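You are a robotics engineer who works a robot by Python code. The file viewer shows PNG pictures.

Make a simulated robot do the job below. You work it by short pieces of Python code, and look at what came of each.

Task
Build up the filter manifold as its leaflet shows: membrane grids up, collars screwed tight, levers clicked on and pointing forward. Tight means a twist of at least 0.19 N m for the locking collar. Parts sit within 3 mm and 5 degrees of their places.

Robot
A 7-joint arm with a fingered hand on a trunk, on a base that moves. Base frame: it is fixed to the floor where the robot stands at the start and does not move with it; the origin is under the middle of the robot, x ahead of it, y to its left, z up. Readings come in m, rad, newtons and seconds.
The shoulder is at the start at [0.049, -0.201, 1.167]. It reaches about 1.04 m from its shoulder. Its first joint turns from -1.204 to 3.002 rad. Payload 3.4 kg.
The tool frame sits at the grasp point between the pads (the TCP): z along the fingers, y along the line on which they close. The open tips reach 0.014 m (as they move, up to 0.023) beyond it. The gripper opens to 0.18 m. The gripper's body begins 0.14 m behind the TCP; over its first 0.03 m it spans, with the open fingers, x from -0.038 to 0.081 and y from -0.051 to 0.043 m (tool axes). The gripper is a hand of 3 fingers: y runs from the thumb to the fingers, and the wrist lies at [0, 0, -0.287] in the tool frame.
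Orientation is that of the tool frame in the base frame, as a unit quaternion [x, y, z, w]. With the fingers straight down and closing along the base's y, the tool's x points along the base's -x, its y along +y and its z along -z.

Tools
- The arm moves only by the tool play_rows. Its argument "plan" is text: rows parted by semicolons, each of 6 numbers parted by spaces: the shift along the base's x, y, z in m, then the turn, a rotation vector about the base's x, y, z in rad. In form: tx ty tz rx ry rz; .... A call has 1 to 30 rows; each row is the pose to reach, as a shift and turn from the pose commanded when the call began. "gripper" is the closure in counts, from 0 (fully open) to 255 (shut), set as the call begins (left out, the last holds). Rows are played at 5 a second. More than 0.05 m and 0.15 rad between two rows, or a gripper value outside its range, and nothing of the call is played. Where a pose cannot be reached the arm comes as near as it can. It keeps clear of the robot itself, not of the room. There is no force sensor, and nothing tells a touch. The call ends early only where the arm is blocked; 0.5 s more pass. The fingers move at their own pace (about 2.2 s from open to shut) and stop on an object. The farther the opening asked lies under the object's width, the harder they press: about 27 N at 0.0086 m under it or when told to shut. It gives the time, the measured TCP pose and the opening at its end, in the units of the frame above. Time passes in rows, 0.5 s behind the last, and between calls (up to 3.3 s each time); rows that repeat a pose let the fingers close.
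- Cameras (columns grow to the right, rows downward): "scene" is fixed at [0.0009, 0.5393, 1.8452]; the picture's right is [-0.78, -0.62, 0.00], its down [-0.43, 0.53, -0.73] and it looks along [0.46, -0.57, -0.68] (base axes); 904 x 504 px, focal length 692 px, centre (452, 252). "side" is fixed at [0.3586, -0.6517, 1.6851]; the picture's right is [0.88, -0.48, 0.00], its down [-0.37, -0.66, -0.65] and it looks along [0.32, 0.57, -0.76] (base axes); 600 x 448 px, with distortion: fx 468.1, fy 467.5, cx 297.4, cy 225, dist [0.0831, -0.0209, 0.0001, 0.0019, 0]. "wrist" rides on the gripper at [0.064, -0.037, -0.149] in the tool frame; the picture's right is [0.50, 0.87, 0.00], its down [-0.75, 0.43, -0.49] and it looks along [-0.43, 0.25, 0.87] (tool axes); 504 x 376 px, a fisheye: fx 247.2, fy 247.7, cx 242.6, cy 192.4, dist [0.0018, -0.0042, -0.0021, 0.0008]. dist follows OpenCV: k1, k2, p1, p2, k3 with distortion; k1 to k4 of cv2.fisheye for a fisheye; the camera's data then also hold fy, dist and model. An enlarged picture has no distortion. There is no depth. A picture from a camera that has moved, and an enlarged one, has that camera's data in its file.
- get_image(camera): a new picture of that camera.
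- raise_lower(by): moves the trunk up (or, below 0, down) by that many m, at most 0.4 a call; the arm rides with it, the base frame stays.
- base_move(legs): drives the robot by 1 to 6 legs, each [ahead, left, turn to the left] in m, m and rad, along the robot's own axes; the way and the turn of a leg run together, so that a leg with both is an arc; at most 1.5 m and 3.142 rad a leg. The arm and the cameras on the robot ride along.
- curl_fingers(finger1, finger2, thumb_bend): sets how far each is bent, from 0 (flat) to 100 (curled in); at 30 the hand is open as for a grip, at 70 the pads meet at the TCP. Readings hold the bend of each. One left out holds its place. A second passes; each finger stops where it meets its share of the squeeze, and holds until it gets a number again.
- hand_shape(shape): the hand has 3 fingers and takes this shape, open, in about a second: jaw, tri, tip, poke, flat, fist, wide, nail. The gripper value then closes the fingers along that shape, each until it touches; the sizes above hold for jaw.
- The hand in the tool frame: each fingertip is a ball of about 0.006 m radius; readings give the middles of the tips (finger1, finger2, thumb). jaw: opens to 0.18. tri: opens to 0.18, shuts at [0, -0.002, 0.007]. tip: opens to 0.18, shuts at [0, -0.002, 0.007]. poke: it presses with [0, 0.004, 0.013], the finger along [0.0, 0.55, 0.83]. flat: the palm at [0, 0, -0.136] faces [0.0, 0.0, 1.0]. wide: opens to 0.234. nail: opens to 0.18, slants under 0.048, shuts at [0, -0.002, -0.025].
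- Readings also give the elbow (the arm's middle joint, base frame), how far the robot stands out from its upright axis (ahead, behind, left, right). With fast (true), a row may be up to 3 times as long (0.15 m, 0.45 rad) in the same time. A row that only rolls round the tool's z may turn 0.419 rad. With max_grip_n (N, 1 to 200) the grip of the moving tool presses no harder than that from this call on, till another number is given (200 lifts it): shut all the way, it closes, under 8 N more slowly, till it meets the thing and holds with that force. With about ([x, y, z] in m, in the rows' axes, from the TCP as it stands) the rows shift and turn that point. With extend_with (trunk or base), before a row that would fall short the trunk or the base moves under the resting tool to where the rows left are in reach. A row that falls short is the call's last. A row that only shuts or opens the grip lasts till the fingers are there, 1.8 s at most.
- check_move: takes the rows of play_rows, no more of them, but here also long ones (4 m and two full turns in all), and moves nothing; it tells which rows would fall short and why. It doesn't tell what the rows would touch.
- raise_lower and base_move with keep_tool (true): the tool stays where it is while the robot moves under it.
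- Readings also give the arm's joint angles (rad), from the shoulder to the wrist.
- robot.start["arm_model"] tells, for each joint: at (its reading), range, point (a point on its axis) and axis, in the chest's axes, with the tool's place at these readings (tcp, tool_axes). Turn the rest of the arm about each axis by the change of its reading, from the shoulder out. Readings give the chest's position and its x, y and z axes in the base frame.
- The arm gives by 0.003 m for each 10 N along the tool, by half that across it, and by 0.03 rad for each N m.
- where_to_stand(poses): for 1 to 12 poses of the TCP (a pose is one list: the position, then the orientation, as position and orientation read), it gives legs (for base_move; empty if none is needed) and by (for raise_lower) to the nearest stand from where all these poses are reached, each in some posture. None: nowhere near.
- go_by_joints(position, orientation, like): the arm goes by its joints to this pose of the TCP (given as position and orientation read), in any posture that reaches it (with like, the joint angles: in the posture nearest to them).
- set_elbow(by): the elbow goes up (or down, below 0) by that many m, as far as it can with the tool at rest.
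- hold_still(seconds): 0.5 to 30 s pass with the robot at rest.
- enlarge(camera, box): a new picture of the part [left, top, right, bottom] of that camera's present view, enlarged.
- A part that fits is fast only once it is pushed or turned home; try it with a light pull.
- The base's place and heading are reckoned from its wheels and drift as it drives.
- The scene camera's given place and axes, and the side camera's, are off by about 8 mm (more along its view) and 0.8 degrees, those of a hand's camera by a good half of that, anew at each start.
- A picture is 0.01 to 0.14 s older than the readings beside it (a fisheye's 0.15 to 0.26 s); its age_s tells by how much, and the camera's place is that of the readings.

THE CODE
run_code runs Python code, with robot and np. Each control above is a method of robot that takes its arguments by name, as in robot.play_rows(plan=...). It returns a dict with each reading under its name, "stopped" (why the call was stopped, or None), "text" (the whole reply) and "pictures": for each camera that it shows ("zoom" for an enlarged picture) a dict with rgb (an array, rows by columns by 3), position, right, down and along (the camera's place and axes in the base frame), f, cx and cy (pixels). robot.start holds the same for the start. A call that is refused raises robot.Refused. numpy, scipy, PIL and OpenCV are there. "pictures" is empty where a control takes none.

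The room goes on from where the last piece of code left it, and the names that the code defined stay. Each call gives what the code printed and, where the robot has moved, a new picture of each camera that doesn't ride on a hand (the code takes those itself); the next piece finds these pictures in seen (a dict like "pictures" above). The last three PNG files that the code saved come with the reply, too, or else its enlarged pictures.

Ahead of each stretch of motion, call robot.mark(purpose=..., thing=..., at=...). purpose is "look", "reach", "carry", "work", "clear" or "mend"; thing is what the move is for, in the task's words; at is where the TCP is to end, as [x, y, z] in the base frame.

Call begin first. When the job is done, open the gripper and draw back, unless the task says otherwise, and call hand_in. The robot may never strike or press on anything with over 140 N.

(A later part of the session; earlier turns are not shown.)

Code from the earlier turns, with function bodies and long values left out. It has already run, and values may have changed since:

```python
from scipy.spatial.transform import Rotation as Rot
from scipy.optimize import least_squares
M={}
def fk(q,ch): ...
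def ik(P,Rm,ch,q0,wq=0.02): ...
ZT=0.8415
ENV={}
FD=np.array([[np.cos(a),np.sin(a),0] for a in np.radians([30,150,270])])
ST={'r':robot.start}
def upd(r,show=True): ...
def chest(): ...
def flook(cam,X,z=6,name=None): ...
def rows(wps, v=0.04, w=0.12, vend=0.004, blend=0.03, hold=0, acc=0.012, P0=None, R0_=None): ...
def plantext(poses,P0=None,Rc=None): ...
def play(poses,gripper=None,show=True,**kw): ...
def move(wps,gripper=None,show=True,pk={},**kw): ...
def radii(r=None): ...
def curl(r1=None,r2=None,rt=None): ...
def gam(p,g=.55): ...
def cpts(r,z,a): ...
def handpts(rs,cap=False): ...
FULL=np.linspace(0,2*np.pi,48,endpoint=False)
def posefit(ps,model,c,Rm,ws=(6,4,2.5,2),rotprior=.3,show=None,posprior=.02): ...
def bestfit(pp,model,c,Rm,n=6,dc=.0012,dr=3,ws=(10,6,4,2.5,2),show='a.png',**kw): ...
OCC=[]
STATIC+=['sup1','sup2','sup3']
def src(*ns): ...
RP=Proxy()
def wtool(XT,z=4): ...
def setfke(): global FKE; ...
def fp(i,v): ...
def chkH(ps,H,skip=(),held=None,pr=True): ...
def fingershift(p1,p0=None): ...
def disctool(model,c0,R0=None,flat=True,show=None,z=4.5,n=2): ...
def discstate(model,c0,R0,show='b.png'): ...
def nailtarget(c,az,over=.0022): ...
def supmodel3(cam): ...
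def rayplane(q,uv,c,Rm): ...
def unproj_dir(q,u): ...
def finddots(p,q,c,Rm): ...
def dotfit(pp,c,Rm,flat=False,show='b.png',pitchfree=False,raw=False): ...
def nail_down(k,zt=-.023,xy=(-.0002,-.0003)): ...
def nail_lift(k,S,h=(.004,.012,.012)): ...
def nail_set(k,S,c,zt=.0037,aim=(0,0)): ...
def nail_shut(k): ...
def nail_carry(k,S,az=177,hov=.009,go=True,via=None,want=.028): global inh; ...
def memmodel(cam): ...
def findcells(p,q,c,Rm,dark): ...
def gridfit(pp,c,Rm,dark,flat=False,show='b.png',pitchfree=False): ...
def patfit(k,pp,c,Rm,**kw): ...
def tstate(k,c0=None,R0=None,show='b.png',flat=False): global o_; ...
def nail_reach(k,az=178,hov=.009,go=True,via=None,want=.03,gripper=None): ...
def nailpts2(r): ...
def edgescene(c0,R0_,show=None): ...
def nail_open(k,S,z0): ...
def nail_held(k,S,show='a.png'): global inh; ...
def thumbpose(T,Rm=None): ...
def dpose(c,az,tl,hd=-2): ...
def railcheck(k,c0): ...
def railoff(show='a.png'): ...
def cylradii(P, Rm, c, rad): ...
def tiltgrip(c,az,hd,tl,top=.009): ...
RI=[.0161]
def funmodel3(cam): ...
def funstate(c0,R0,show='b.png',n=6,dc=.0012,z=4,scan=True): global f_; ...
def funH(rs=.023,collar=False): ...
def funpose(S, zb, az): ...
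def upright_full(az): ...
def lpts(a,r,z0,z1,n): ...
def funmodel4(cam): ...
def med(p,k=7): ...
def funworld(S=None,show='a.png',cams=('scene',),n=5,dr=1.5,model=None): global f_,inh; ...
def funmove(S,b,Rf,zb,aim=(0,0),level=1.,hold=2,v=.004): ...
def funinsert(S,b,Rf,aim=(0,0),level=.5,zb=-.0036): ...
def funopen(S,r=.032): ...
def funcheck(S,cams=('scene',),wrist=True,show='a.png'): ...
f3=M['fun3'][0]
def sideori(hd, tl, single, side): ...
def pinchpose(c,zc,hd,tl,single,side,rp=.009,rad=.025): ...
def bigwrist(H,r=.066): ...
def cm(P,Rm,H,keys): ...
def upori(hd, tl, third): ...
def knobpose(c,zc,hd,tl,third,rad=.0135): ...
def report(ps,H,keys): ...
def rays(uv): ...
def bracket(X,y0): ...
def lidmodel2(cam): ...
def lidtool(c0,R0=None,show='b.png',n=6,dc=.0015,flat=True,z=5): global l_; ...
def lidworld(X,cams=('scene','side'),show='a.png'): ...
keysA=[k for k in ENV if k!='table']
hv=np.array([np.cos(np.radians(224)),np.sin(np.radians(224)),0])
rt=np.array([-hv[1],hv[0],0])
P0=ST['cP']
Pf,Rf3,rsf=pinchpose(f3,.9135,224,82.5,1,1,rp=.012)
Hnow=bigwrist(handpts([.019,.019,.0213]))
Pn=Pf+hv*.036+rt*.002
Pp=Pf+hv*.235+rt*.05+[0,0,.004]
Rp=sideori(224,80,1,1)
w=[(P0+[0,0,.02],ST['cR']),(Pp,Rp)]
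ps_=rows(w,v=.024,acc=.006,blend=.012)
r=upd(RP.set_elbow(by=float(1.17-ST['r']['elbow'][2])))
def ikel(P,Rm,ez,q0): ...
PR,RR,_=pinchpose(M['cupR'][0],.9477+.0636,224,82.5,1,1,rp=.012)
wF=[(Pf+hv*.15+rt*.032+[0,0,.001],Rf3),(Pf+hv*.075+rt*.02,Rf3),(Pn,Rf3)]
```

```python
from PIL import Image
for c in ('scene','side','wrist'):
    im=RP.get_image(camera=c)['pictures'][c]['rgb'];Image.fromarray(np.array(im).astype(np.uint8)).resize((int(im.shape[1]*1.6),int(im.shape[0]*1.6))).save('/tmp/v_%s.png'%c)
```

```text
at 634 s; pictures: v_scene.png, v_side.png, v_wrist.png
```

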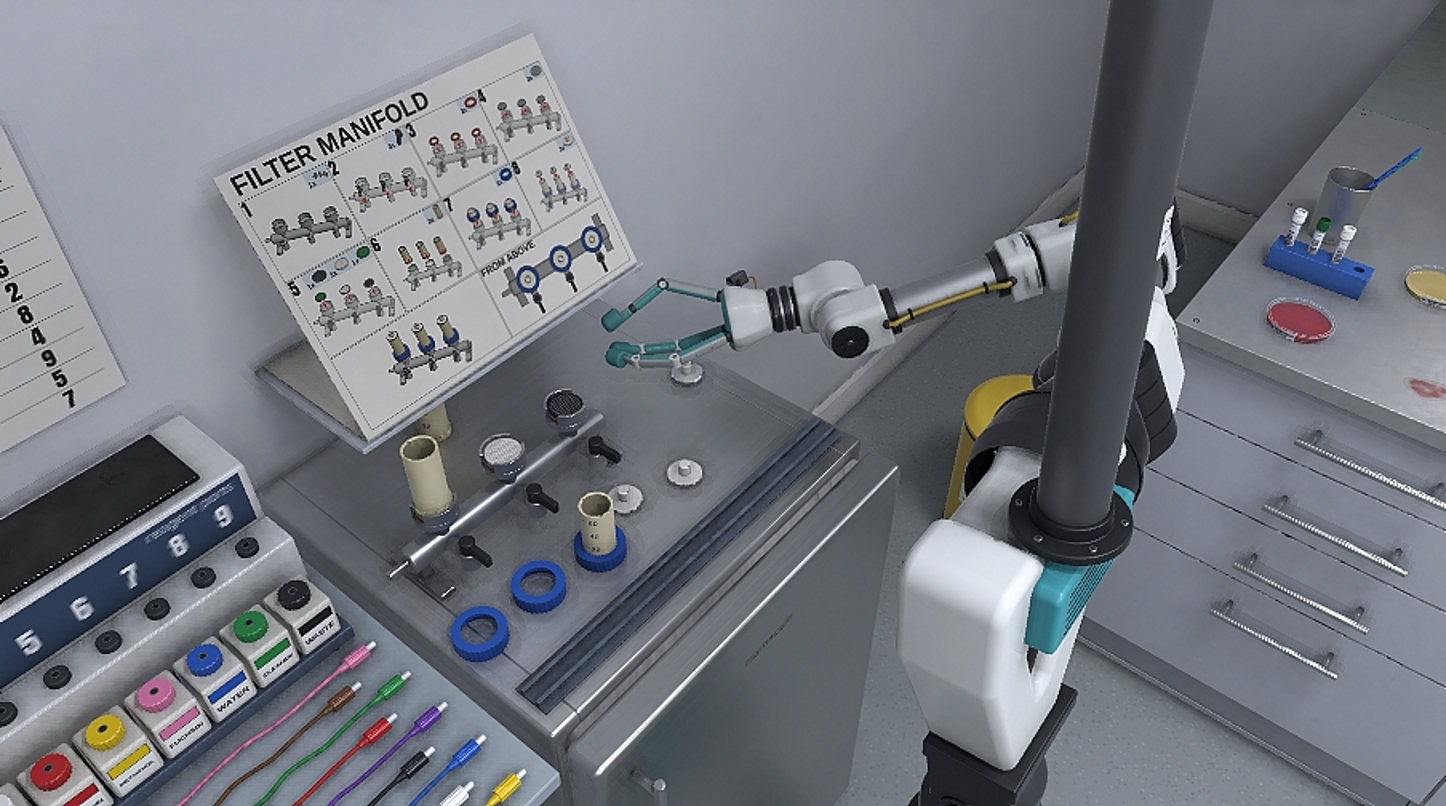

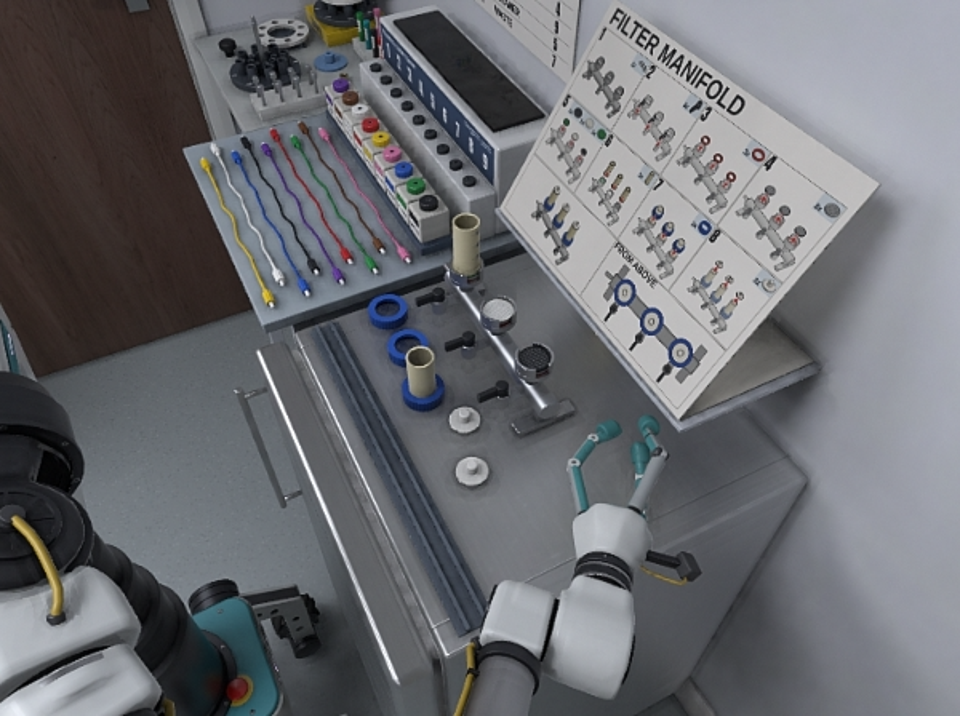

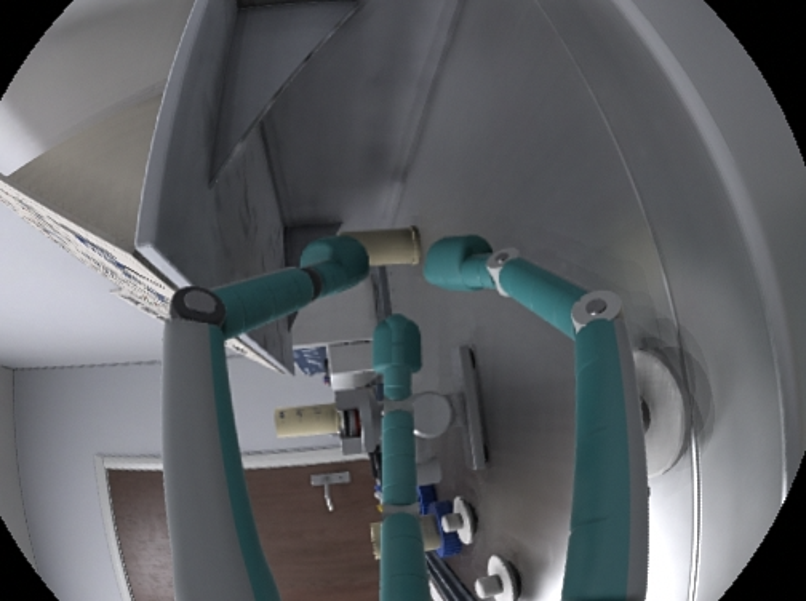

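```python
setfke()
qn=np.array(ST['r']['joint angles'])
ps=rows(wF+[(Pf,Rf3)],v=.015)
q=qn.copy()
for P_,R_ in ps:
    q,e=ik(P_-FKE[0],FKE[1].T@R_,chest(),q,.02);J=fk(q,chest())[2]
    print(P_.round(3),q.round(2),'el',J[3].round(3),'e %.4f'%e)
def selfmotion(P,Rm,q0,step=.15,n=40,sgn=1):
    ch=chest();P=P-FKE[0];Rm=FKE[1].T@Rm
    def g(q): p,r,_=fk(q,ch);return np.r_[(p-P)*3,Rot.from_matrix(r@Rm.T).as_rotvec()]
    def Jf(q): g0=g(q);return np.array([(g(q+np.eye(7)[i]*1e-5)-g0)/1e-5 for i in range(7)]).T
    q=q0.copy();out=[];d0=None
    for k in range(n):
        for _ in range(8): q=q-np.linalg.pinv(Jf(q))@g(q)
        U,S,Vt=np.linalg.svd(Jf(q));d=Vt[-1]
        if d0 is None: d=d*np.sign(d[4])*sgn
        elif d@d0<0: d=-d
        d0=d;out.append((q.copy(),fk(q,ch)[2][3],S[5]));q=q+d*step
    return out
for sg in (1,-1):
    print('dir',sg)
    for q,el,s in selfmotion(ST['cP'],ST['cR'],qn,.3,22,sg): print(q.round(2),el.round(3),round(s,3))
```

```text
[ 0.787 -0.258  0.918] [ 1.12  1.32 -1.47  2.07  1.47  0.14 -2.85] el [ 0.283 -0.621  1.101] e 0.0006
[ 0.795 -0.247  0.918] [ 1.15  1.29 -1.47  2.06  1.63  0.13 -3.  ] el [ 0.295 -0.616  1.098] e 0.0007
[ 0.803 -0.235  0.917] [ 1.59  1.23 -1.98  2.04  1.72  0.28 -3.  ] el [ 0.328 -0.608  1.138] e 0.0052
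[ 0.811 -0.223  0.917] [ 1.79  1.14 -2.23  2.03  1.79  0.4  -3.  ] el [ 0.357 -0.595  1.166] e 0.0014
[ 0.819 -0.211  0.916] [ 1.86  1.07 -2.33  2.01  1.84  0.47 -3.  ] el [ 0.379 -0.581  1.181] e 0.0004
[ 0.827 -0.199  0.916] [ 1.89  1.   -2.38  1.99  1.88  0.52 -3.  ] el [ 0.397 -0.568  1.19 ] e 0.0002
[ 0.835 -0.188  0.915] [ 1.91  0.95 -2.41  1.97  1.91  0.56 -3.  ] el [ 0.413 -0.555  1.197] e 0.0001
[ 0.844 -0.176  0.915] [ 1.91  0.9  -2.43  1.95  1.95  0.59 -3.  ] el [ 0.428 -0.543  1.202] e 0.0001
[ 0.852 -0.165  0.915] [ 1.92  0.85 -2.43  1.93  1.98  0.61 -3.  ] el [ 0.44  -0.53   1.206] e 0.0001
[ 0.861 -0.153  0.915] [ 1.91  0.81 -2.43  1.91  2.01  0.62 -3.  ] el [ 0.452 -0.518  1.208] e 0.0000
[ 0.869 -0.142  0.915] [ 1.91  0.76 -2.43  1.88  2.04  0.63 -3.  ] el [ 0.462 -0.506  1.21 ] e 0.0000
[ 0.876 -0.129  0.914] [ 1.91  0.72 -2.43  1.86  2.07  0.65 -3.  ] el [ 0.472 -0.493  1.213] e 0.0000
[ 0.882 -0.116  0.914] [ 1.92  0.67 -2.44  1.84  2.1   0.66 -3.  ] el [ 0.482 -0.479  1.216] e 0.0000
[ 0.887 -0.103  0.914] [ 1.92  0.63 -2.45  1.82  2.14  0.68 -3.  ] el [ 0.491 -0.465  1.219] e 0.0000
[ 0.895 -0.091  0.914] [ 1.91  0.6  -2.44  1.8   2.16  0.68 -3.  ] el [ 0.499 -0.454  1.219] e 0.0000
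[ 0.904 -0.08   0.914] [ 1.9   0.56 -2.42  1.76  2.17  0.67 -3.  ] el [ 0.505 -0.443  1.217] e 0.0000
[ 0.912 -0.072  0.914] [ 1.89  0.54 -2.41  1.73  2.18  0.67 -2.99] el [ 0.51  -0.434  1.215] e 0.0000
[ 0.915 -0.069  0.914] [ 1.89  0.53 -2.41  1.72  2.19  0.66 -2.99] el [ 0.512 -0.431  1.214] e 0.0000
dir 1
[ 1.13  1.35 -1.5   2.07  1.35  0.16 -2.74] [ 0.274 -0.624  1.105] 0.056
[ 1.32  1.35 -1.71  2.08  1.42  0.2  -2.78] [ 0.281 -0.624  1.12 ] 0.069
[ 1.52  1.34 -1.92  2.08  1.48  0.24 -2.81] [ 0.289 -0.623  1.134] 0.084
[ 1.71  1.31 -2.14  2.08  1.52  0.3  -2.82] [ 0.298 -0.621  1.151] 0.102
[ 1.89  1.27 -2.36  2.08  1.56  0.37 -2.83] [ 0.309 -0.617  1.171] 0.125
[ 2.06  1.21 -2.57  2.08  1.61  0.46 -2.83] [ 0.325 -0.609  1.196] 0.156
[ 2.18  1.1  -2.77  2.08  1.66  0.59 -2.81] [ 0.349 -0.593  1.228] 0.198
[ 2.26  0.96 -2.94  2.08  1.71  0.75 -2.78] [ 0.379 -0.566  1.263] 0.25
[ 2.28  0.79 -3.08  2.07  1.78  0.93 -2.75] [ 0.414 -0.527  1.295] 0.307
[ 2.27  0.61 -3.2   2.07  1.85  1.12 -2.7 ] [ 0.449 -0.478  1.316] 0.361
[ 2.24  0.43 -3.31  2.07  1.93  1.31 -2.64] [ 0.481 -0.422  1.324] 0.411
[ 2.19  0.26 -3.41  2.06  2.01  1.49 -2.57] [ 0.508 -0.363  1.319] 0.454
[ 2.11  0.1  -3.52  2.05  2.11  1.66 -2.48] [ 0.529 -0.305  1.301] 0.487
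[ 2.03 -0.05 -3.63  2.04  2.23  1.81 -2.38] [ 0.542 -0.251  1.272] 0.511
[ 1.92 -0.18 -3.75  2.02  2.36  1.94 -2.27] [ 0.547 -0.206  1.235] 0.524
[ 1.81 -0.28 -3.88  2.    2.51  2.04 -2.14] [ 0.546 -0.169  1.193] 0.533
[ 1.69 -0.36 -4.01  1.98  2.66  2.12 -2.  ] [ 0.54  -0.143  1.15 ] 0.54
[ 1.56 -0.42 -4.15  1.95  2.83  2.16 -1.85] [ 0.53  -0.124  1.108] 0.549
[ 1.44 -0.45 -4.29  1.92  2.99  2.18 -1.7 ] [ 0.517 -0.113  1.068] 0.557
[ 1.31 -0.47 -4.44  1.88  3.16  2.18 -1.55] [ 0.501 -0.108  1.029] 0.562
[ 1.18 -0.47 -4.59  1.85  3.32  2.16 -1.41] [ 0.484 -0.109  0.991] 0.561
[ 1.05 -0.45 -4.75  1.82  3.48  2.12 -1.26] [ 0.464 -0.116  0.955] 0.557
dir -1
[ 1.13  1.35 -1.5   2.07  1.35  0.16 -2.74] [ 0.274 -0.624  1.105] 0.056
[ 0.95  1.34 -1.31  2.07  1.25  0.13 -2.66] [ 0.268 -0.623  1.091] 0.05
[ 0.81  1.32 -1.17  2.06  1.09  0.11 -2.54] [ 0.263 -0.622  1.078] 0.056
[ 0.7   1.3  -1.07  2.04  0.9   0.11 -2.37] [ 0.259 -0.62   1.066] 0.075
[ 0.63  1.28 -1.    2.01  0.69  0.12 -2.19] [ 0.256 -0.617  1.056] 0.101
[ 0.57  1.26 -0.94  1.98  0.48  0.14 -2.  ] [ 0.253 -0.615  1.046] 0.132
[ 0.51  1.24 -0.88  1.94  0.27  0.16 -1.81] [ 0.251 -0.612  1.036] 0.163
[ 0.46  1.21 -0.81  1.9   0.06  0.19 -1.62] [ 0.249 -0.608  1.025] 0.194
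[ 0.41  1.18 -0.74  1.86 -0.15  0.22 -1.43] [ 0.246 -0.604  1.013] 0.223
[ 0.36  1.14 -0.65  1.82 -0.36  0.26 -1.25] [ 0.243 -0.598  0.999] 0.251
[ 0.32  1.09 -0.55  1.78 -0.56  0.32 -1.08] [ 0.24  -0.59   0.983] 0.273
[ 0.27  1.03 -0.44  1.75 -0.76  0.38 -0.92] [ 0.237 -0.579  0.963] 0.286
[ 0.23  0.95 -0.32  1.72 -0.95  0.47 -0.78] [ 0.234 -0.564  0.938] 0.287
[ 0.21  0.85 -0.18  1.7  -1.13  0.59 -0.67] [ 0.232 -0.541  0.91 ] 0.29
[ 0.2   0.72 -0.05  1.69 -1.3   0.72 -0.59] [ 0.233 -0.509  0.879] 0.304
[ 0.21  0.58  0.09  1.69 -1.46  0.88 -0.55] [ 0.239 -0.469  0.849] 0.331
[ 0.24  0.43  0.22  1.69 -1.6   1.04 -0.54] [ 0.251 -0.423  0.825] 0.366
[ 0.28  0.28  0.36  1.69 -1.73  1.21 -0.56] [ 0.269 -0.372  0.809] 0.404
[ 0.35  0.13  0.5   1.69 -1.86  1.38 -0.6 ] [ 0.291 -0.321  0.803] 0.44
[ 0.42 -0.01  0.64  1.7  -1.99  1.53 -0.66] [ 0.317 -0.273  0.807] 0.472
[ 0.51 -0.13  0.79  1.72 -2.12  1.67 -0.73] [ 0.345 -0.229  0.82 ] 0.498
[ 0.61 -0.23  0.95  1.73 -2.26  1.8  -0.82] [ 0.374 -0.192  0.841] 0.518
at 634 s; pictures: none, as the robot has not moved
```

```python
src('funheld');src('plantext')
import inspect
Hgr=handpts(np.array([.012,.044,.012]))
inh3=(Rf3.T@(np.array([f3[0],f3[1],ZT+.0825])-Pf),Rf3.T)
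print(inh3)
def heldpts(inh_,collar=False):
    c,Rm=inh_;P=[];R=[]
    for z in np.linspace(-.019,-.0825+.0212,5): P.append(c+Rm@[0,0,z]);R.append(.019)
    for a in np.linspace(0,2*np.pi,12,endpoint=False):
        P.append(c+Rm@[.0182*np.cos(a),.0182*np.sin(a),-.0795]);R.append(.003)
        P.append(c+Rm@[.017*np.cos(a),.017*np.sin(a),-.002]);R.append(.002)
    return np.array(P),np.array(R)
h=heldpts(inh3);Hh=bigwrist((np.r_[Hgr[0],h[0]],np.r_[Hgr[1],h[1]],Hgr[2]+['held']*len(h[1])))
cupR=M['cupR'][0]
Pc=cupR+[0,0,.0825+.008]-Rf3@inh3[0]
up=np.array([0,0,1.])
wO=[(Pf+up*.005,Rf3),(Pf+hv*.075+rt*.02+up*.006,Rf3),(Pf+hv*.15+rt*.032+up*.008,Rf3),(Pf+hv*.25+rt*.03+up*.012,Rf3),(np.array([.715,-.265,Pc[2]+.012]),Rf3),(Pc+up*.008,Rf3)]
pO=rows(wO,P0=Pf,R0_=Rf3,v=.02)
report(pO,Hh,[k for k in keysA if k!='fun3'])
print(Pc)
allp=rows(wF+[(Pf,Rf3)],v=.04,acc=.04,vend=.04)+rows(wO,P0=Pf,R0_=Rf3,v=.04,acc=.04,vend=.04)
print(len(allp))
print(RP.check_move(plan=plantext(allp))['text'])
q=qn.copy()
for P_,R_ in allp:
    q,e=ik(P_-FKE[0],FKE[1].T@R_,chest(),q,.02);J=fk(q,chest())[2]
    print(P_.round(3),q.round(2),'el',J[3].round(3),'e %.4f'%e)
```

```text
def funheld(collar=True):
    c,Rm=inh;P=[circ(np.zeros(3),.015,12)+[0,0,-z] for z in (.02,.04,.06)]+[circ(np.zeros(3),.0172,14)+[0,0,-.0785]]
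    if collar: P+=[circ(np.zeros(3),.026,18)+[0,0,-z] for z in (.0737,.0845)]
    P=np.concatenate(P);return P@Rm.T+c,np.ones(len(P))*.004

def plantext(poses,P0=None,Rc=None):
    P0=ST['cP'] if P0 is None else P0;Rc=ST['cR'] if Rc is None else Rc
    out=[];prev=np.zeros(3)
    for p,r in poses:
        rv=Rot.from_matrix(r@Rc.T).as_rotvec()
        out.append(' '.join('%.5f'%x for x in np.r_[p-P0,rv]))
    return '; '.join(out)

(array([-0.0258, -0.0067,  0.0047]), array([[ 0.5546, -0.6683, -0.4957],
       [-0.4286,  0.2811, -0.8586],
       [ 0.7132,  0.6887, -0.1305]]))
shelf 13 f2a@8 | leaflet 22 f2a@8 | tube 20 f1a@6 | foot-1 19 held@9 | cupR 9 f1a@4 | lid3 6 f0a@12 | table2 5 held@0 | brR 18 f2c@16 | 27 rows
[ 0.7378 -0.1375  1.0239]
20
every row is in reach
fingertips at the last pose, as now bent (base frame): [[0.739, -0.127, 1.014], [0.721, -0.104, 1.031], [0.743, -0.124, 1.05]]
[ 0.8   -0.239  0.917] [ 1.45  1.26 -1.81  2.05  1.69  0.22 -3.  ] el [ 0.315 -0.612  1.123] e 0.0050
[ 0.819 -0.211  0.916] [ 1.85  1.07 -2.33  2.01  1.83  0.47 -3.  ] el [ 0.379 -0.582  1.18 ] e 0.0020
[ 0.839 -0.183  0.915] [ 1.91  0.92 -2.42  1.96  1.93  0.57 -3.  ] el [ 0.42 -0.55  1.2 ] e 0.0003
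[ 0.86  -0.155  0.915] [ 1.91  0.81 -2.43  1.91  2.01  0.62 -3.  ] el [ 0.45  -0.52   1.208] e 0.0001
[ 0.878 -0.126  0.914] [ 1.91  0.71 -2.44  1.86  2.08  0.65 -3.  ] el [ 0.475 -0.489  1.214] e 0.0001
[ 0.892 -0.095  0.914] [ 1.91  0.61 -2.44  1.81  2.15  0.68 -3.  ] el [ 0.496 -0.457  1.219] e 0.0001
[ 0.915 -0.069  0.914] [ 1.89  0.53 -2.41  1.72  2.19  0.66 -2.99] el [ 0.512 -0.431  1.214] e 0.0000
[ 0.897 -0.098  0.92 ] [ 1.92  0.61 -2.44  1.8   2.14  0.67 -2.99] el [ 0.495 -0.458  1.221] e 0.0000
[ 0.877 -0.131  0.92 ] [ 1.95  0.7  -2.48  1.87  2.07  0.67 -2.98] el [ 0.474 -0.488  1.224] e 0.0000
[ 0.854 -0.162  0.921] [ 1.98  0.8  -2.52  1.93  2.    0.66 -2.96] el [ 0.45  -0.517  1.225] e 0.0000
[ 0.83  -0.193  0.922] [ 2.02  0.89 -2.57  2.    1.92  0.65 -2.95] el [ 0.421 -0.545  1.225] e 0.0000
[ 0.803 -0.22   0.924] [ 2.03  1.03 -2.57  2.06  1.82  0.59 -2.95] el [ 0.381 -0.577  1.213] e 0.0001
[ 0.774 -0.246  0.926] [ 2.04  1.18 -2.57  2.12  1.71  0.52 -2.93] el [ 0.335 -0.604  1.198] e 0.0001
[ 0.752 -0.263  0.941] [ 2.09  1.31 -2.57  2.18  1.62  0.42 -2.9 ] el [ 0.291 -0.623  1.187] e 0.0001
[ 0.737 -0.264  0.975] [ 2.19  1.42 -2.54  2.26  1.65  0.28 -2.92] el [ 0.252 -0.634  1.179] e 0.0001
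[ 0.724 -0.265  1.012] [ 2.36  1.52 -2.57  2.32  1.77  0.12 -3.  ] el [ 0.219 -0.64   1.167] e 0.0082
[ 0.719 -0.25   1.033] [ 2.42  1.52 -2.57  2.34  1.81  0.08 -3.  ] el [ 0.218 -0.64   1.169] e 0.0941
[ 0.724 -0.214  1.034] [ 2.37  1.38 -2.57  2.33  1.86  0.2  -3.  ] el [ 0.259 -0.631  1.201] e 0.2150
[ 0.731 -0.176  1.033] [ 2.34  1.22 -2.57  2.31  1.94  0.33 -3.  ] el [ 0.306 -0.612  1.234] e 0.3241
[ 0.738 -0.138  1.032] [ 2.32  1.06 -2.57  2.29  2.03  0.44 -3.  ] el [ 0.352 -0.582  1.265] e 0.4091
at 634 s; pictures: scene, side
```

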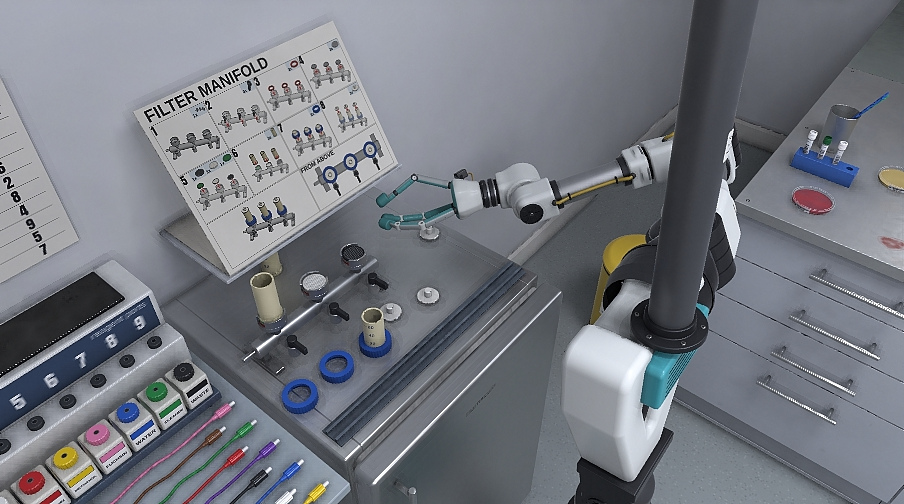

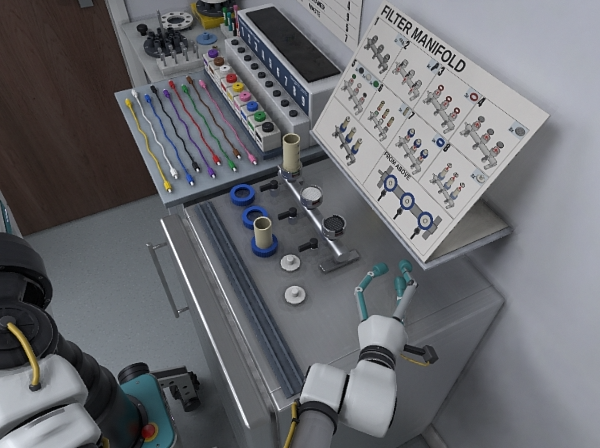

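```python
RP.mark(purpose='reach',thing='funnel under the shelf',at=[float(v) for v in Pf])
r=move([wF[0]],v=.02,acc=.008,vend=.008,hold=1);print(r['elbow'],r['chest position'],r['chest axes'])
```

```text
t 636.9 stop None P [ 0.8292 -0.198   0.9157] open 0.021 bend [64.0, 64.0, 63.0] q [1.82, 1.04, -2.26, 1.99, 1.87, 0.46, -3.03] | err mm [ 0.4 -2.   0.3] deg [0.3  0.   0.09]
[0.3886, -0.5769, 1.1722] [0.154, -0.0617, 1.1609] [[0.994361405114219, 0.005269347139436522, -0.1055], [-0.004667317937046554, 0.9999513568885611, 0.0051], [0.1055350337007575, -0.004525114559873452, 0.9944]]
at 637 s; pictures: scene, side
```

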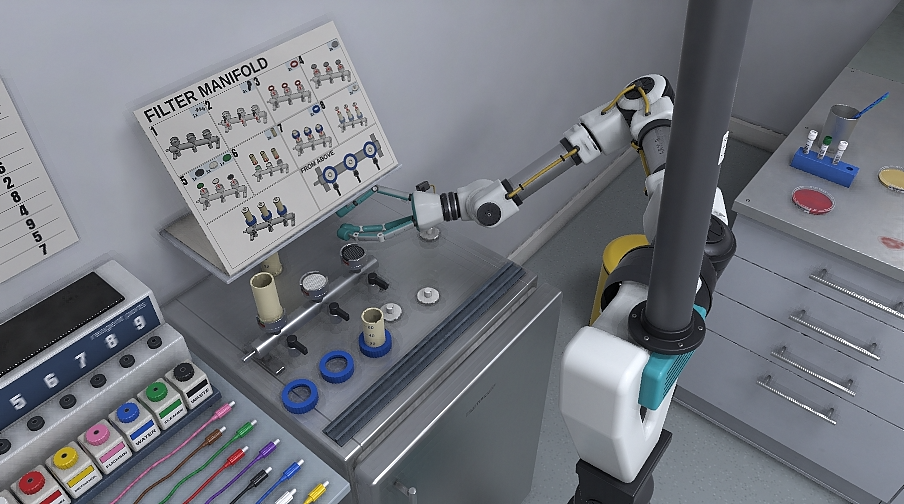

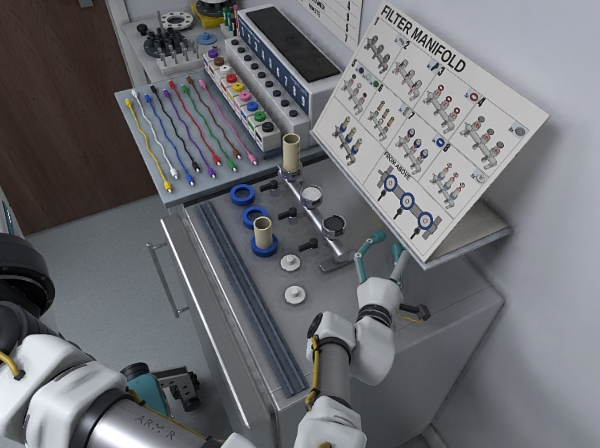

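```python
ps=rows(wF[1:],v=.02,acc=.01,vend=.005,hold=1)
report(ps,bigwrist(handpts(np.array([.019,.02,.0213]))),keysA)
r=play(ps);print(r['elbow'])
curl(.020,.050,.020)
im=RP.get_image(camera='wrist')['pictures']['wrist']['rgb'];Image.fromarray(np.array(im).astype(np.uint8)).resize((1008,752)).save('/tmp/v_w.png')
```

```text
shelf 16 f2a@0 | leaflet 24 f2a@0 | tube 18 palm@7 | cupR 18 f1a@7 | fun3 11 f1c@7 | lid3 18 wrist2@5 | table2 13 f0a@4 | brR 30 f2a@0 | 9 rows
t 639.6 stop None P [ 0.8902 -0.0961  0.9143] open 0.021 bend [64.0, 64.0, 63.0] q [1.88, 0.64, -2.4, 1.81, 2.14, 0.65, -3.02] | err mm [ 0.2 -0.9 -0.1] deg [0.3  0.   0.09]
[0.4893, -0.4703, 1.2155]
t 641.0 stop None P [ 0.8917 -0.0971  0.9155] open 0.0196 bend [64.0, 52.0, 64.0] q [1.88, 0.64, -2.4, 1.81, 2.13, 0.65, -3.02] | err mm [ 1.7 -1.9  1.1] deg [0.3  0.   0.09]
{'finger1': 64.0, 'finger2': 50.6, 'thumb_bend': 64.0} (array([0.0194, 0.0458, 0.0204]), array([0.0079, 0.0079, 0.0068]))
at 641 s; pictures: scene, side, v_w.png
```

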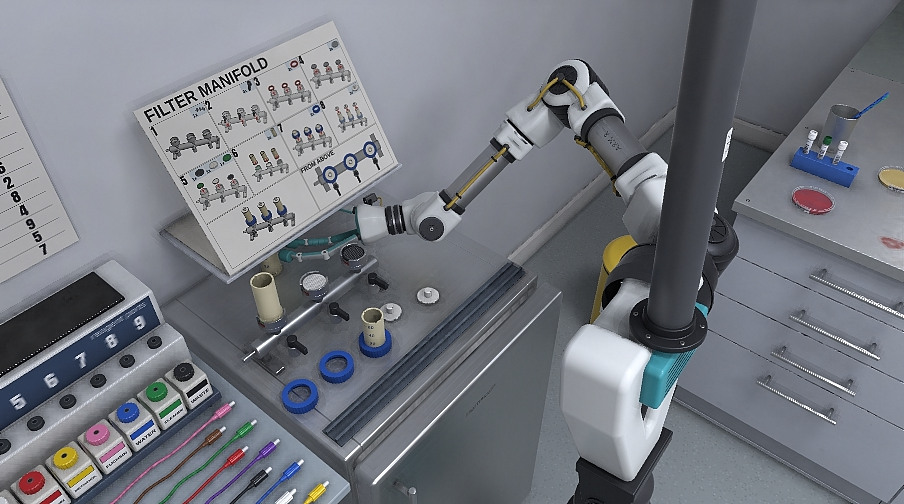

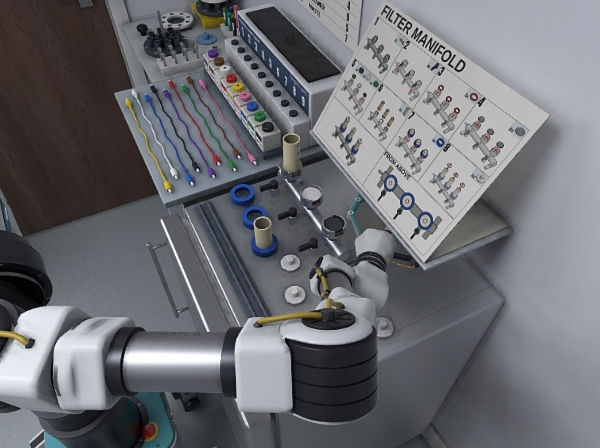

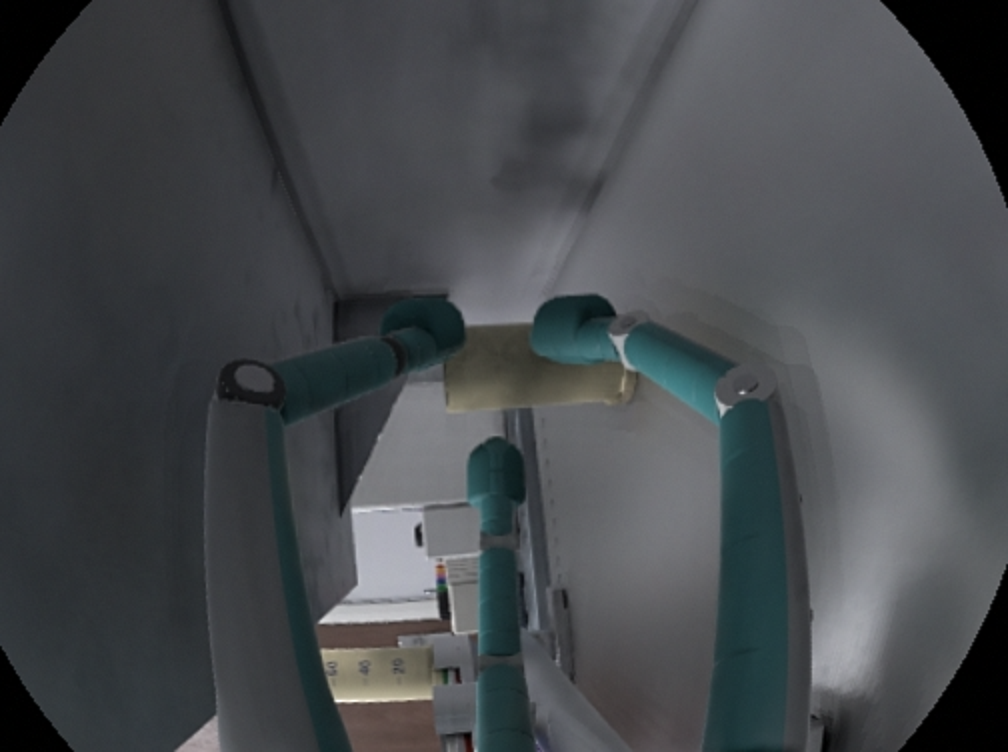

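```python
def funside(cam):
    a0=np.arctan2(cam[1],cam[0]);near=FULL[np.cos(FULL-a0)>.15];d=np.hypot(cam[0],cam[1]);da=np.arccos(.019/d)
    out=[cpts(.019,0,near),cpts(.0212,-.0765,near),cpts(.0212,-.0825,near),lpts(a0+da,.019,-.07,-.004,20),lpts(a0-da,.019,-.07,-.004,20)]
    if cam[2]>.03: out+=[cpts(.019,0,FULL[np.cos(FULL-a0)<=.15]),cpts(RI[0],0,FULL)]
    return out
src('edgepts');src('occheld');print(STATIC.keys() if hasattr(STATIC,'keys') else STATIC)
OCC[:]=[]
c0w=np.array([f3[0],f3[1],ZT+.0825]);c0=ST['cR'].T@(c0w-ST['cP']);R0=ST['cR'].T
p=wtool(c0+R0@[0,0,-.04],3)
o=bestfit([p],funside,c0,R0,n=5,dc=.001,dr=.3,ws=(9,6,4,2.5),rotprior=.01,posprior=.004,show='a.png')
print((c0*1000).round(1),(o[0]*1000).round(1),o[2],'world',(ST['cP']+ST['cR']@o[0]).round(4),c0w)
```

```text
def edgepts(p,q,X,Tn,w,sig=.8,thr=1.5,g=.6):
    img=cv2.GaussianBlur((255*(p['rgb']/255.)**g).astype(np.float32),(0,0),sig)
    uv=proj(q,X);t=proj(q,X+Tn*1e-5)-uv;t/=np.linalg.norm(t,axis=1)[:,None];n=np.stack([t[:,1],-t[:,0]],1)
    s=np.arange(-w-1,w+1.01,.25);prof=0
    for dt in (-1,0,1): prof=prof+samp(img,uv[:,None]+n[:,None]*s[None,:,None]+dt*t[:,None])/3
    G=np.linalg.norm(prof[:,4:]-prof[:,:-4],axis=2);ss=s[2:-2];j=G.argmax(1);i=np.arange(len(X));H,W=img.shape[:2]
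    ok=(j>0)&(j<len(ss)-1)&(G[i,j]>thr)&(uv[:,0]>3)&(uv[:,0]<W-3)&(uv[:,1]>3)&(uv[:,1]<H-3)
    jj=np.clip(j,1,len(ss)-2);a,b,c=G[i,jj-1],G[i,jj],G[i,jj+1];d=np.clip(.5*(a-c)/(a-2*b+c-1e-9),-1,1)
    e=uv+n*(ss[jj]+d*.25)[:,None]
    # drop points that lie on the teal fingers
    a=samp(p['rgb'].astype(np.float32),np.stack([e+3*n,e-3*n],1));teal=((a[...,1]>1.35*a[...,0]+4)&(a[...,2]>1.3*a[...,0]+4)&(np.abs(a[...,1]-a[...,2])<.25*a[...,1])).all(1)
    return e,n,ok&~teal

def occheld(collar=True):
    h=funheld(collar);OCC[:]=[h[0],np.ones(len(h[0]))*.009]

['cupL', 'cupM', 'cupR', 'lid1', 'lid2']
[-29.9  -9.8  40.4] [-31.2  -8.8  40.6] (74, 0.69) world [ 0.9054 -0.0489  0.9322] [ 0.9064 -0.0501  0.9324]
at 641 s; pictures: a.png
```

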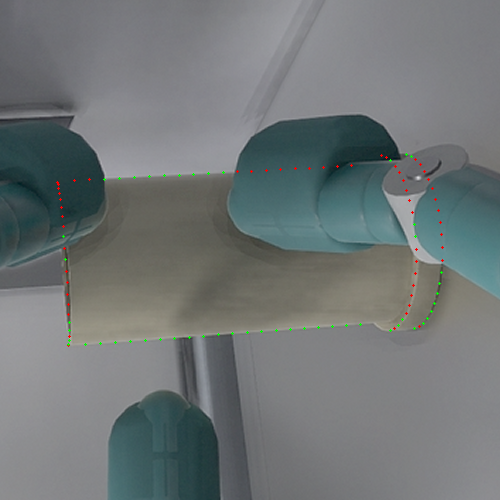

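```python
def funside(cam):
    a0=np.arctan2(cam[1],cam[0]);d=np.hypot(cam[0],cam[1]);da=np.arccos(.019/d);near=FULL[np.cos(FULL-a0)>.15];far=FULL[np.cos(FULL-a0)<-.1]
    out=[cpts(.0212,-.0765,near),cpts(.0212,-.0825,near),lpts(a0+da,.019,-.07,-.004,24),lpts(a0-da,.019,-.07,-.004,24)]
    el=cam[2]/d
    if el>.25: out+=[cpts(.019,0,FULL),cpts(RI[0],0,FULL)]
    elif el>0: out+=[cpts(.019,0,far)]
    else: out+=[cpts(.019,0,near)]
    return out
p=wtool(c0+R0@[0,0,-.04],4)
o=bestfit([p],funside,o[0],R0,n=6,dc=.001,dr=.3,ws=(7,5,3,2.5),rotprior=.01,posprior=.004,show='a.png')
print((o[0]*1000).round(1),o[2],'world',(ST['cP']+ST['cR']@o[0]).round(4),c0w, o[1].T@(np.array(p['position'])-o[0]))
ofun=o
ps_=flook('scene',c0w-[0,0,.05],6)
o2=bestfit([ps_],lambda cam:funside(cam)[:4],c0w,np.eye(3),n=4,dc=.0008,dr=.01,ws=(7,5,3,2.5),rotprior=1e-4,posprior=.002,show='b.png');print(o2[0],o2[2])
```

```text
[-31.2  -8.2  41.5] (74, 0.82) world [ 0.9058 -0.0481  0.9315] [ 0.9064 -0.0501  0.9324] [-0.0704 -0.2031 -0.0004]
[ 0.906  -0.0505  0.9331] (60, 0.72)
at 641 s; pictures: a.png, b.png
```

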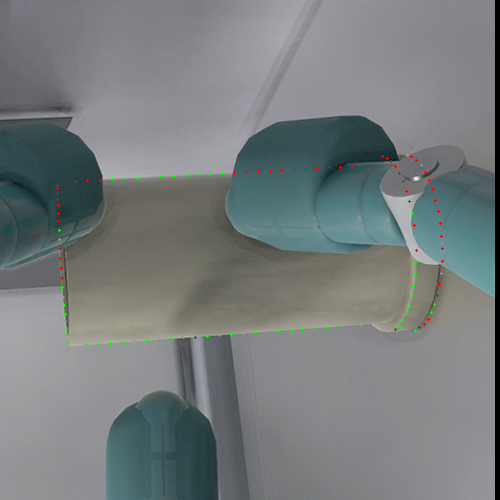

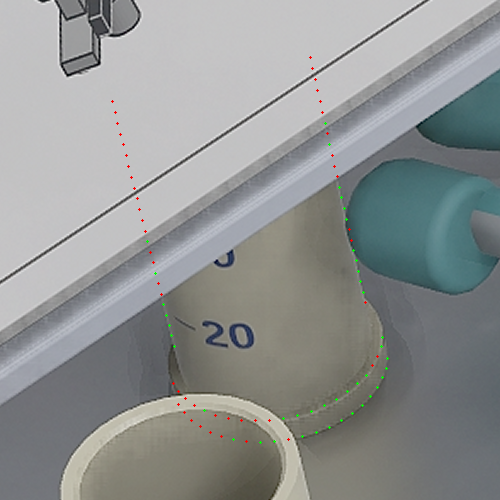

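```python
cw=ST['cP']+ST['cR']@ofun[0]
Pf2=Pf+np.array([cw[0]-f3[0],cw[1]-f3[1],-.0007])
r=move([(Pf2+rt*-.001,Rf3)],v=.012,acc=.006,vend=.003,hold=1);print(radii())
p=wtool(inh3[0]+inh3[1]@[0,0,-.04],3)
o=bestfit([p],funside,inh3[0],inh3[1],n=6,dc=.001,dr=.3,ws=(7,5,3,2.5),rotprior=.01,posprior=.004,show='a.png')
print((inh3[0]*1000).round(1),(o[0]*1000).round(1),o[2])
def tipgaps(c,Rm):
    tp=(np.array(ST['r']['fingertips'])-c)@Rm
    return 'gap',((np.hypot(tp[:,0],tp[:,1])-.025)*1000).round(1),'az',np.degrees(np.arctan2(tp[:,1],tp[:,0])).round(1),'below rim',(-tp[:,2]*1000).round(1)
print(tipgaps(o[0],o[1]))
```

```text
t 642.5 stop None P [ 0.9131 -0.0682  0.9142] open 0.0196 bend [64.0, 50.0, 64.0] q [1.86, 0.56, -2.36, 1.72, 2.17, 0.63, -3.01] | err mm [-0.1 -2.2  0.5] deg [0.3  0.   0.09]
(array([0.0194, 0.0516, 0.0204]), array([0.0079, 0.0085, 0.0068]))
[-25.8  -6.7   4.7] [-24.9  -6.8   4.5] (80, 0.81)
('gap', array([3.3, 8.3, 3.4]), 'az', array([-49. , 131.5, -41.6]), 'below rim', array([35.1, 18.8,  0.8]))
at 643 s; pictures: scene, side, a.png
```

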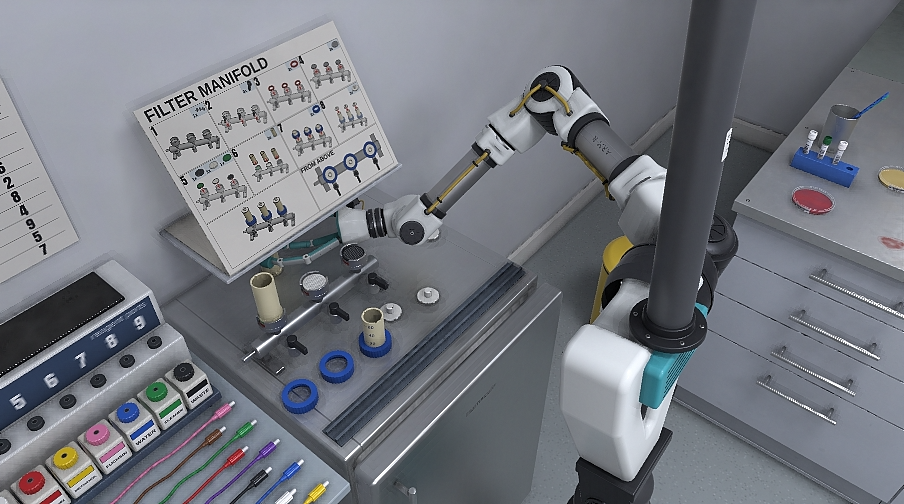

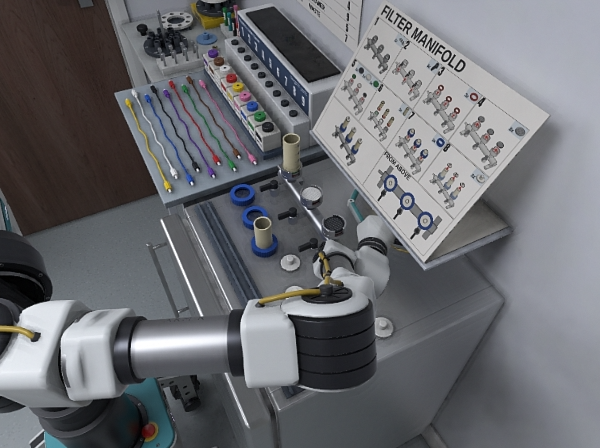

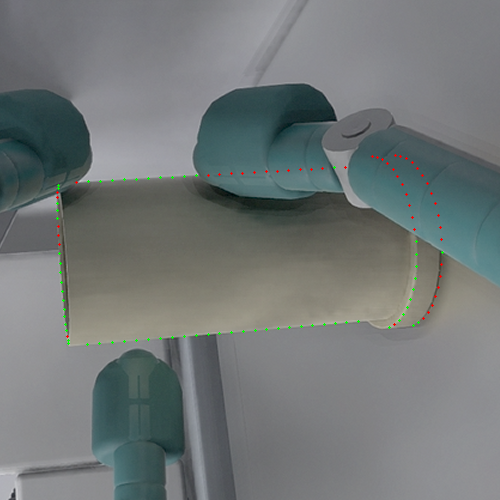

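```python
o1=o
curl(.008,.039,.008)
def sidestate(c,Rm,show='a.png',n=6,dr=1.,z=3):
    p=wtool(c+Rm@[0,0,-.04],z)
    o=bestfit([p],funside,c,Rm,n=n,dc=.0007,dr=dr,ws=(7,5,3,2.5),rotprior=.05,posprior=.004,show=show)
    print('t %.1f'%ST['r']['t'],(o[0]*1000).round(1),o[2],'world tilt',np.degrees((ST['cR']@o[1])[:2,2]).round(1),tipgaps(o[0],o[1]));return o
o=sidestate(o1[0],o1[1])
```

```text
t 643.9 stop None P [ 0.913  -0.068   0.9142] open 0.0 bend [70.0, 53.0, 70.0] q [1.85, 0.56, -2.36, 1.72, 2.17, 0.63, -3.01] | err mm [-0.2 -2.   0.5] deg [0.3  0.   0.09]
{'finger1': 69.4, 'finger2': 55.5, 'thumb_bend': 69.4} (array([0.0077, 0.0426, 0.0078]), array([0.0072, 0.0081, 0.0066]))
t 643.9 [-28.8  -5.5   3.7] (69, 0.81) world tilt [-0.9  0.5] ('gap', array([-0.1, -4.2,  1.4]), 'az', array([-45.3, 130.5, -42.6]), 'below rim', array([26.8, 20.1, 13.4]))
at 644 s; pictures: scene, side, a.png
```

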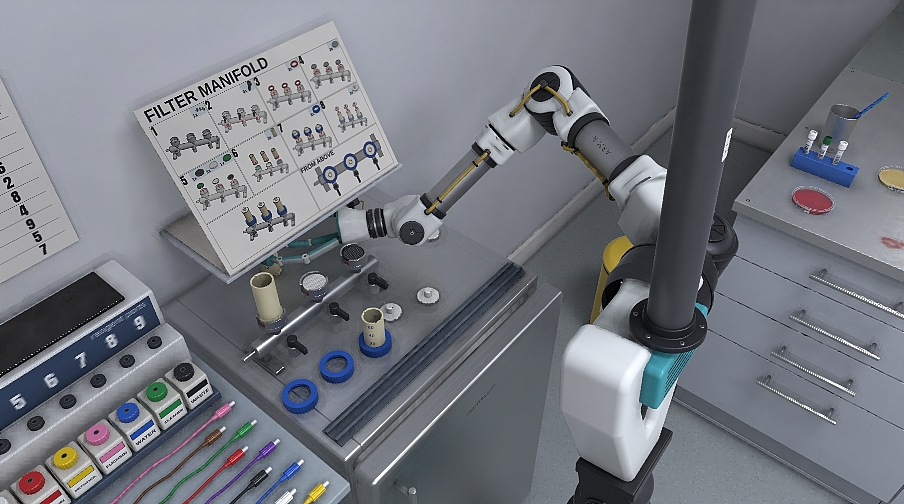

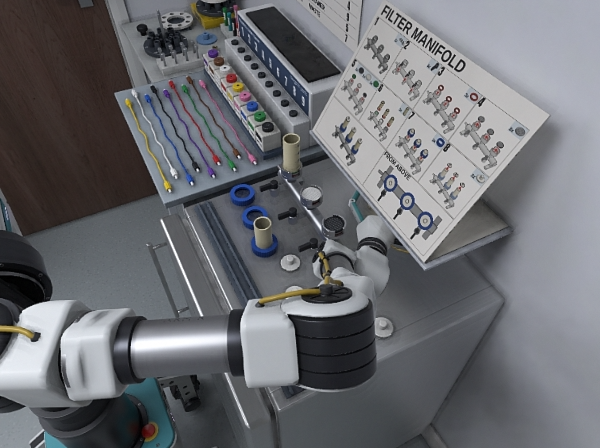

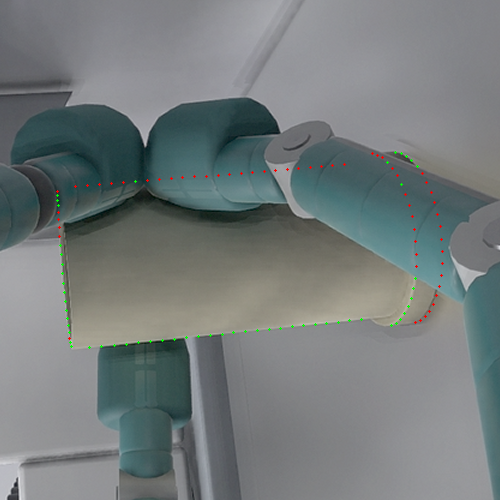

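```python
RP.mark(purpose='carry',thing='funnel to cup R',at=[float(v) for v in Pc])
o=sidestate(o[0],o[1],show=None)
r=move([(ST['cP']+up*.006+hv*.002,Rf3)],v=.003,acc=.002,vend=.002,hold=2);print(radii())
o=sidestate(o[0],o[1])
```

```text
t 643.9 [-29.   -5.5   4. ] (66, 0.85) world tilt [-0.9  0.7] ('gap', array([ 0. , -4.3,  1.5]), 'az', array([-45.4, 131.3, -42.7]), 'below rim', array([26.9, 20.1, 13.5]))
t 645.0 stop None P [ 0.9126 -0.0695  0.9208] open 0.0017 bend [68.0, 54.0, 69.0] q [1.87, 0.56, -2.36, 1.73, 2.18, 0.63, -3.02] | err mm [ 0.9 -2.1  1.1] deg [0.16 0.07 0.14]
(array([0.0102, 0.0419, 0.0099]), array([0.0093, 0.0073, 0.0075]))
t 645.0 [-22.9  -5.6  -4.1] (55, 0.73) world tilt [-4.9 -8.7] ('gap', array([-0.1, -0.2, -0.2]), 'az', array([-31.6, 120.7, -24. ]), 'below rim', array([26.3, 19.5, 10.1]))
at 645 s; pictures: scene, side, a.png
```

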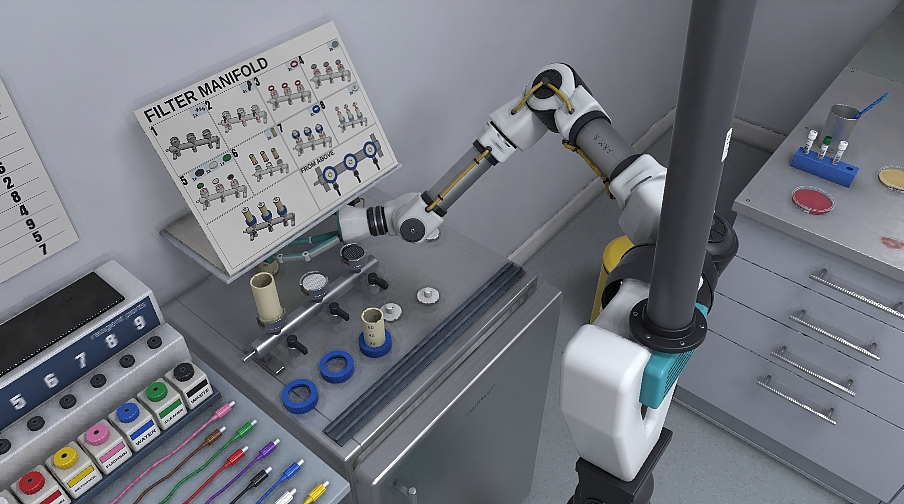

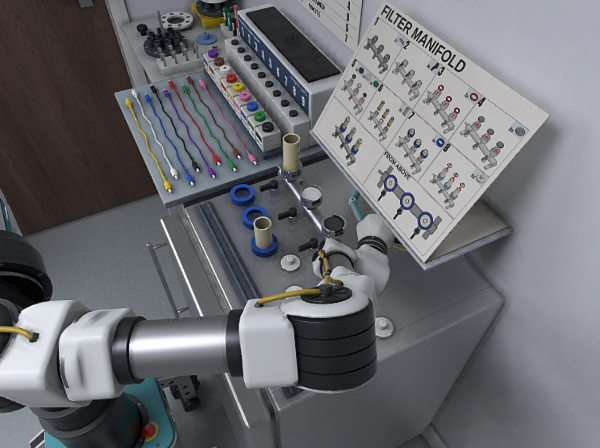

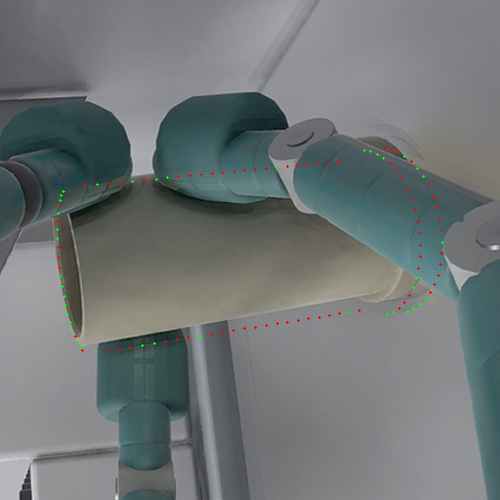

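```python
def funside2(cam):
    a0=np.arctan2(cam[1],cam[0]);d=np.hypot(cam[0],cam[1]);da=np.arccos(.019/d);near=FULL[np.cos(FULL-a0)>.15]
    return [cpts(.0212,-.0765,near),cpts(.0212,-.0825,near),lpts(a0+da,.019,-.07,-.004,24),lpts(a0-da,.019,-.07,-.004,24),cpts(.019,0,FULL)]
p=wtool(o1[0]+o1[1]@[0,0,-.04],3.3)
piv=np.array([0,0,-.02]);cp=np.array([-29,-5.5,4.])*1e-3+inh3[1]@piv
res=[]
ax=inh3[1]@rt
for a in (6,10,14,18,22,26):
  for sgn in (1,):
    for b in (-5,0,5):
        R1=Rot.from_rotvec(np.radians(a)*(inh3[1]@np.cross([0,0,1.],hv))+np.radians(b)*(inh3[1]@hv)).as_matrix()@inh3[1]
        oo=posefit([p],funside2,cp-R1@piv-FD[1]*.002,R1,ws=(10,7,5,3,2.5),rotprior=.2,posprior=.004);res.append((oo[2][0]*oo[2][1],a,b,oo))
res.sort(key=lambda x:-x[0])
for s,a,b,oo in res[:5]: print(s,a,b,(oo[0]*1000).round(1),np.degrees((ST['cR']@oo[1])[:2,2]).round(1),tipgaps(oo[0],oo[1]))
o=posefit([p],funside2,res[0][3][0],res[0][3][1],ws=(2.5,2),rotprior=.2,show='a.png')
ps_=flook('scene',c0w-[0,0,.05],6);Image.fromarray(gam(ps_,.7)).save('/tmp/b.png')
Image.fromarray(gam(p,.6)).save('/tmp/c.png')
```

```text
77.60000000000001 6 5 [-27.3  -6.1   2.5] [-5.7 -3.4] ('gap', array([ 0.7, -3.2,  1.1]), 'az', array([-49.9, 129.4, -45. ]), 'below rim', array([28.8, 18.3, 12.4]))
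76.63000000000001 6 -5 [-27.5  -6.    3. ] [-5.6 -3.3] ('gap', array([ 0.9, -3.4,  1.3]), 'az', array([-46.5, 135.2, -41.7]), 'below rim', array([28.7, 18.2, 12.2]))
74.10000000000001 6 0 [-27.4  -6.1   2.7] [-5.7 -3.3] ('gap', array([ 0.8, -3.3,  1.2]), 'az', array([-45. , 135.2, -40.2]), 'below rim', array([28.8, 18.3, 12.3]))
72.68 10 0 [-27.4  -6.    2.8] [-5.6 -3.3] ('gap', array([ 0.9, -3.3,  1.2]), 'az', array([-44.1, 136.4, -39.3]), 'below rim', array([28.8, 18.3, 12.3]))
72.2 14 0 [-27.2  -6.1   2.5] [-5.7 -3.4] ('gap', array([ 0.7, -3.1,  1. ]), 'az', array([-49.2, 130.1, -44.3]), 'below rim', array([28.8, 18.3, 12.4]))
at 645 s; pictures: a.png, b.png, c.png
```

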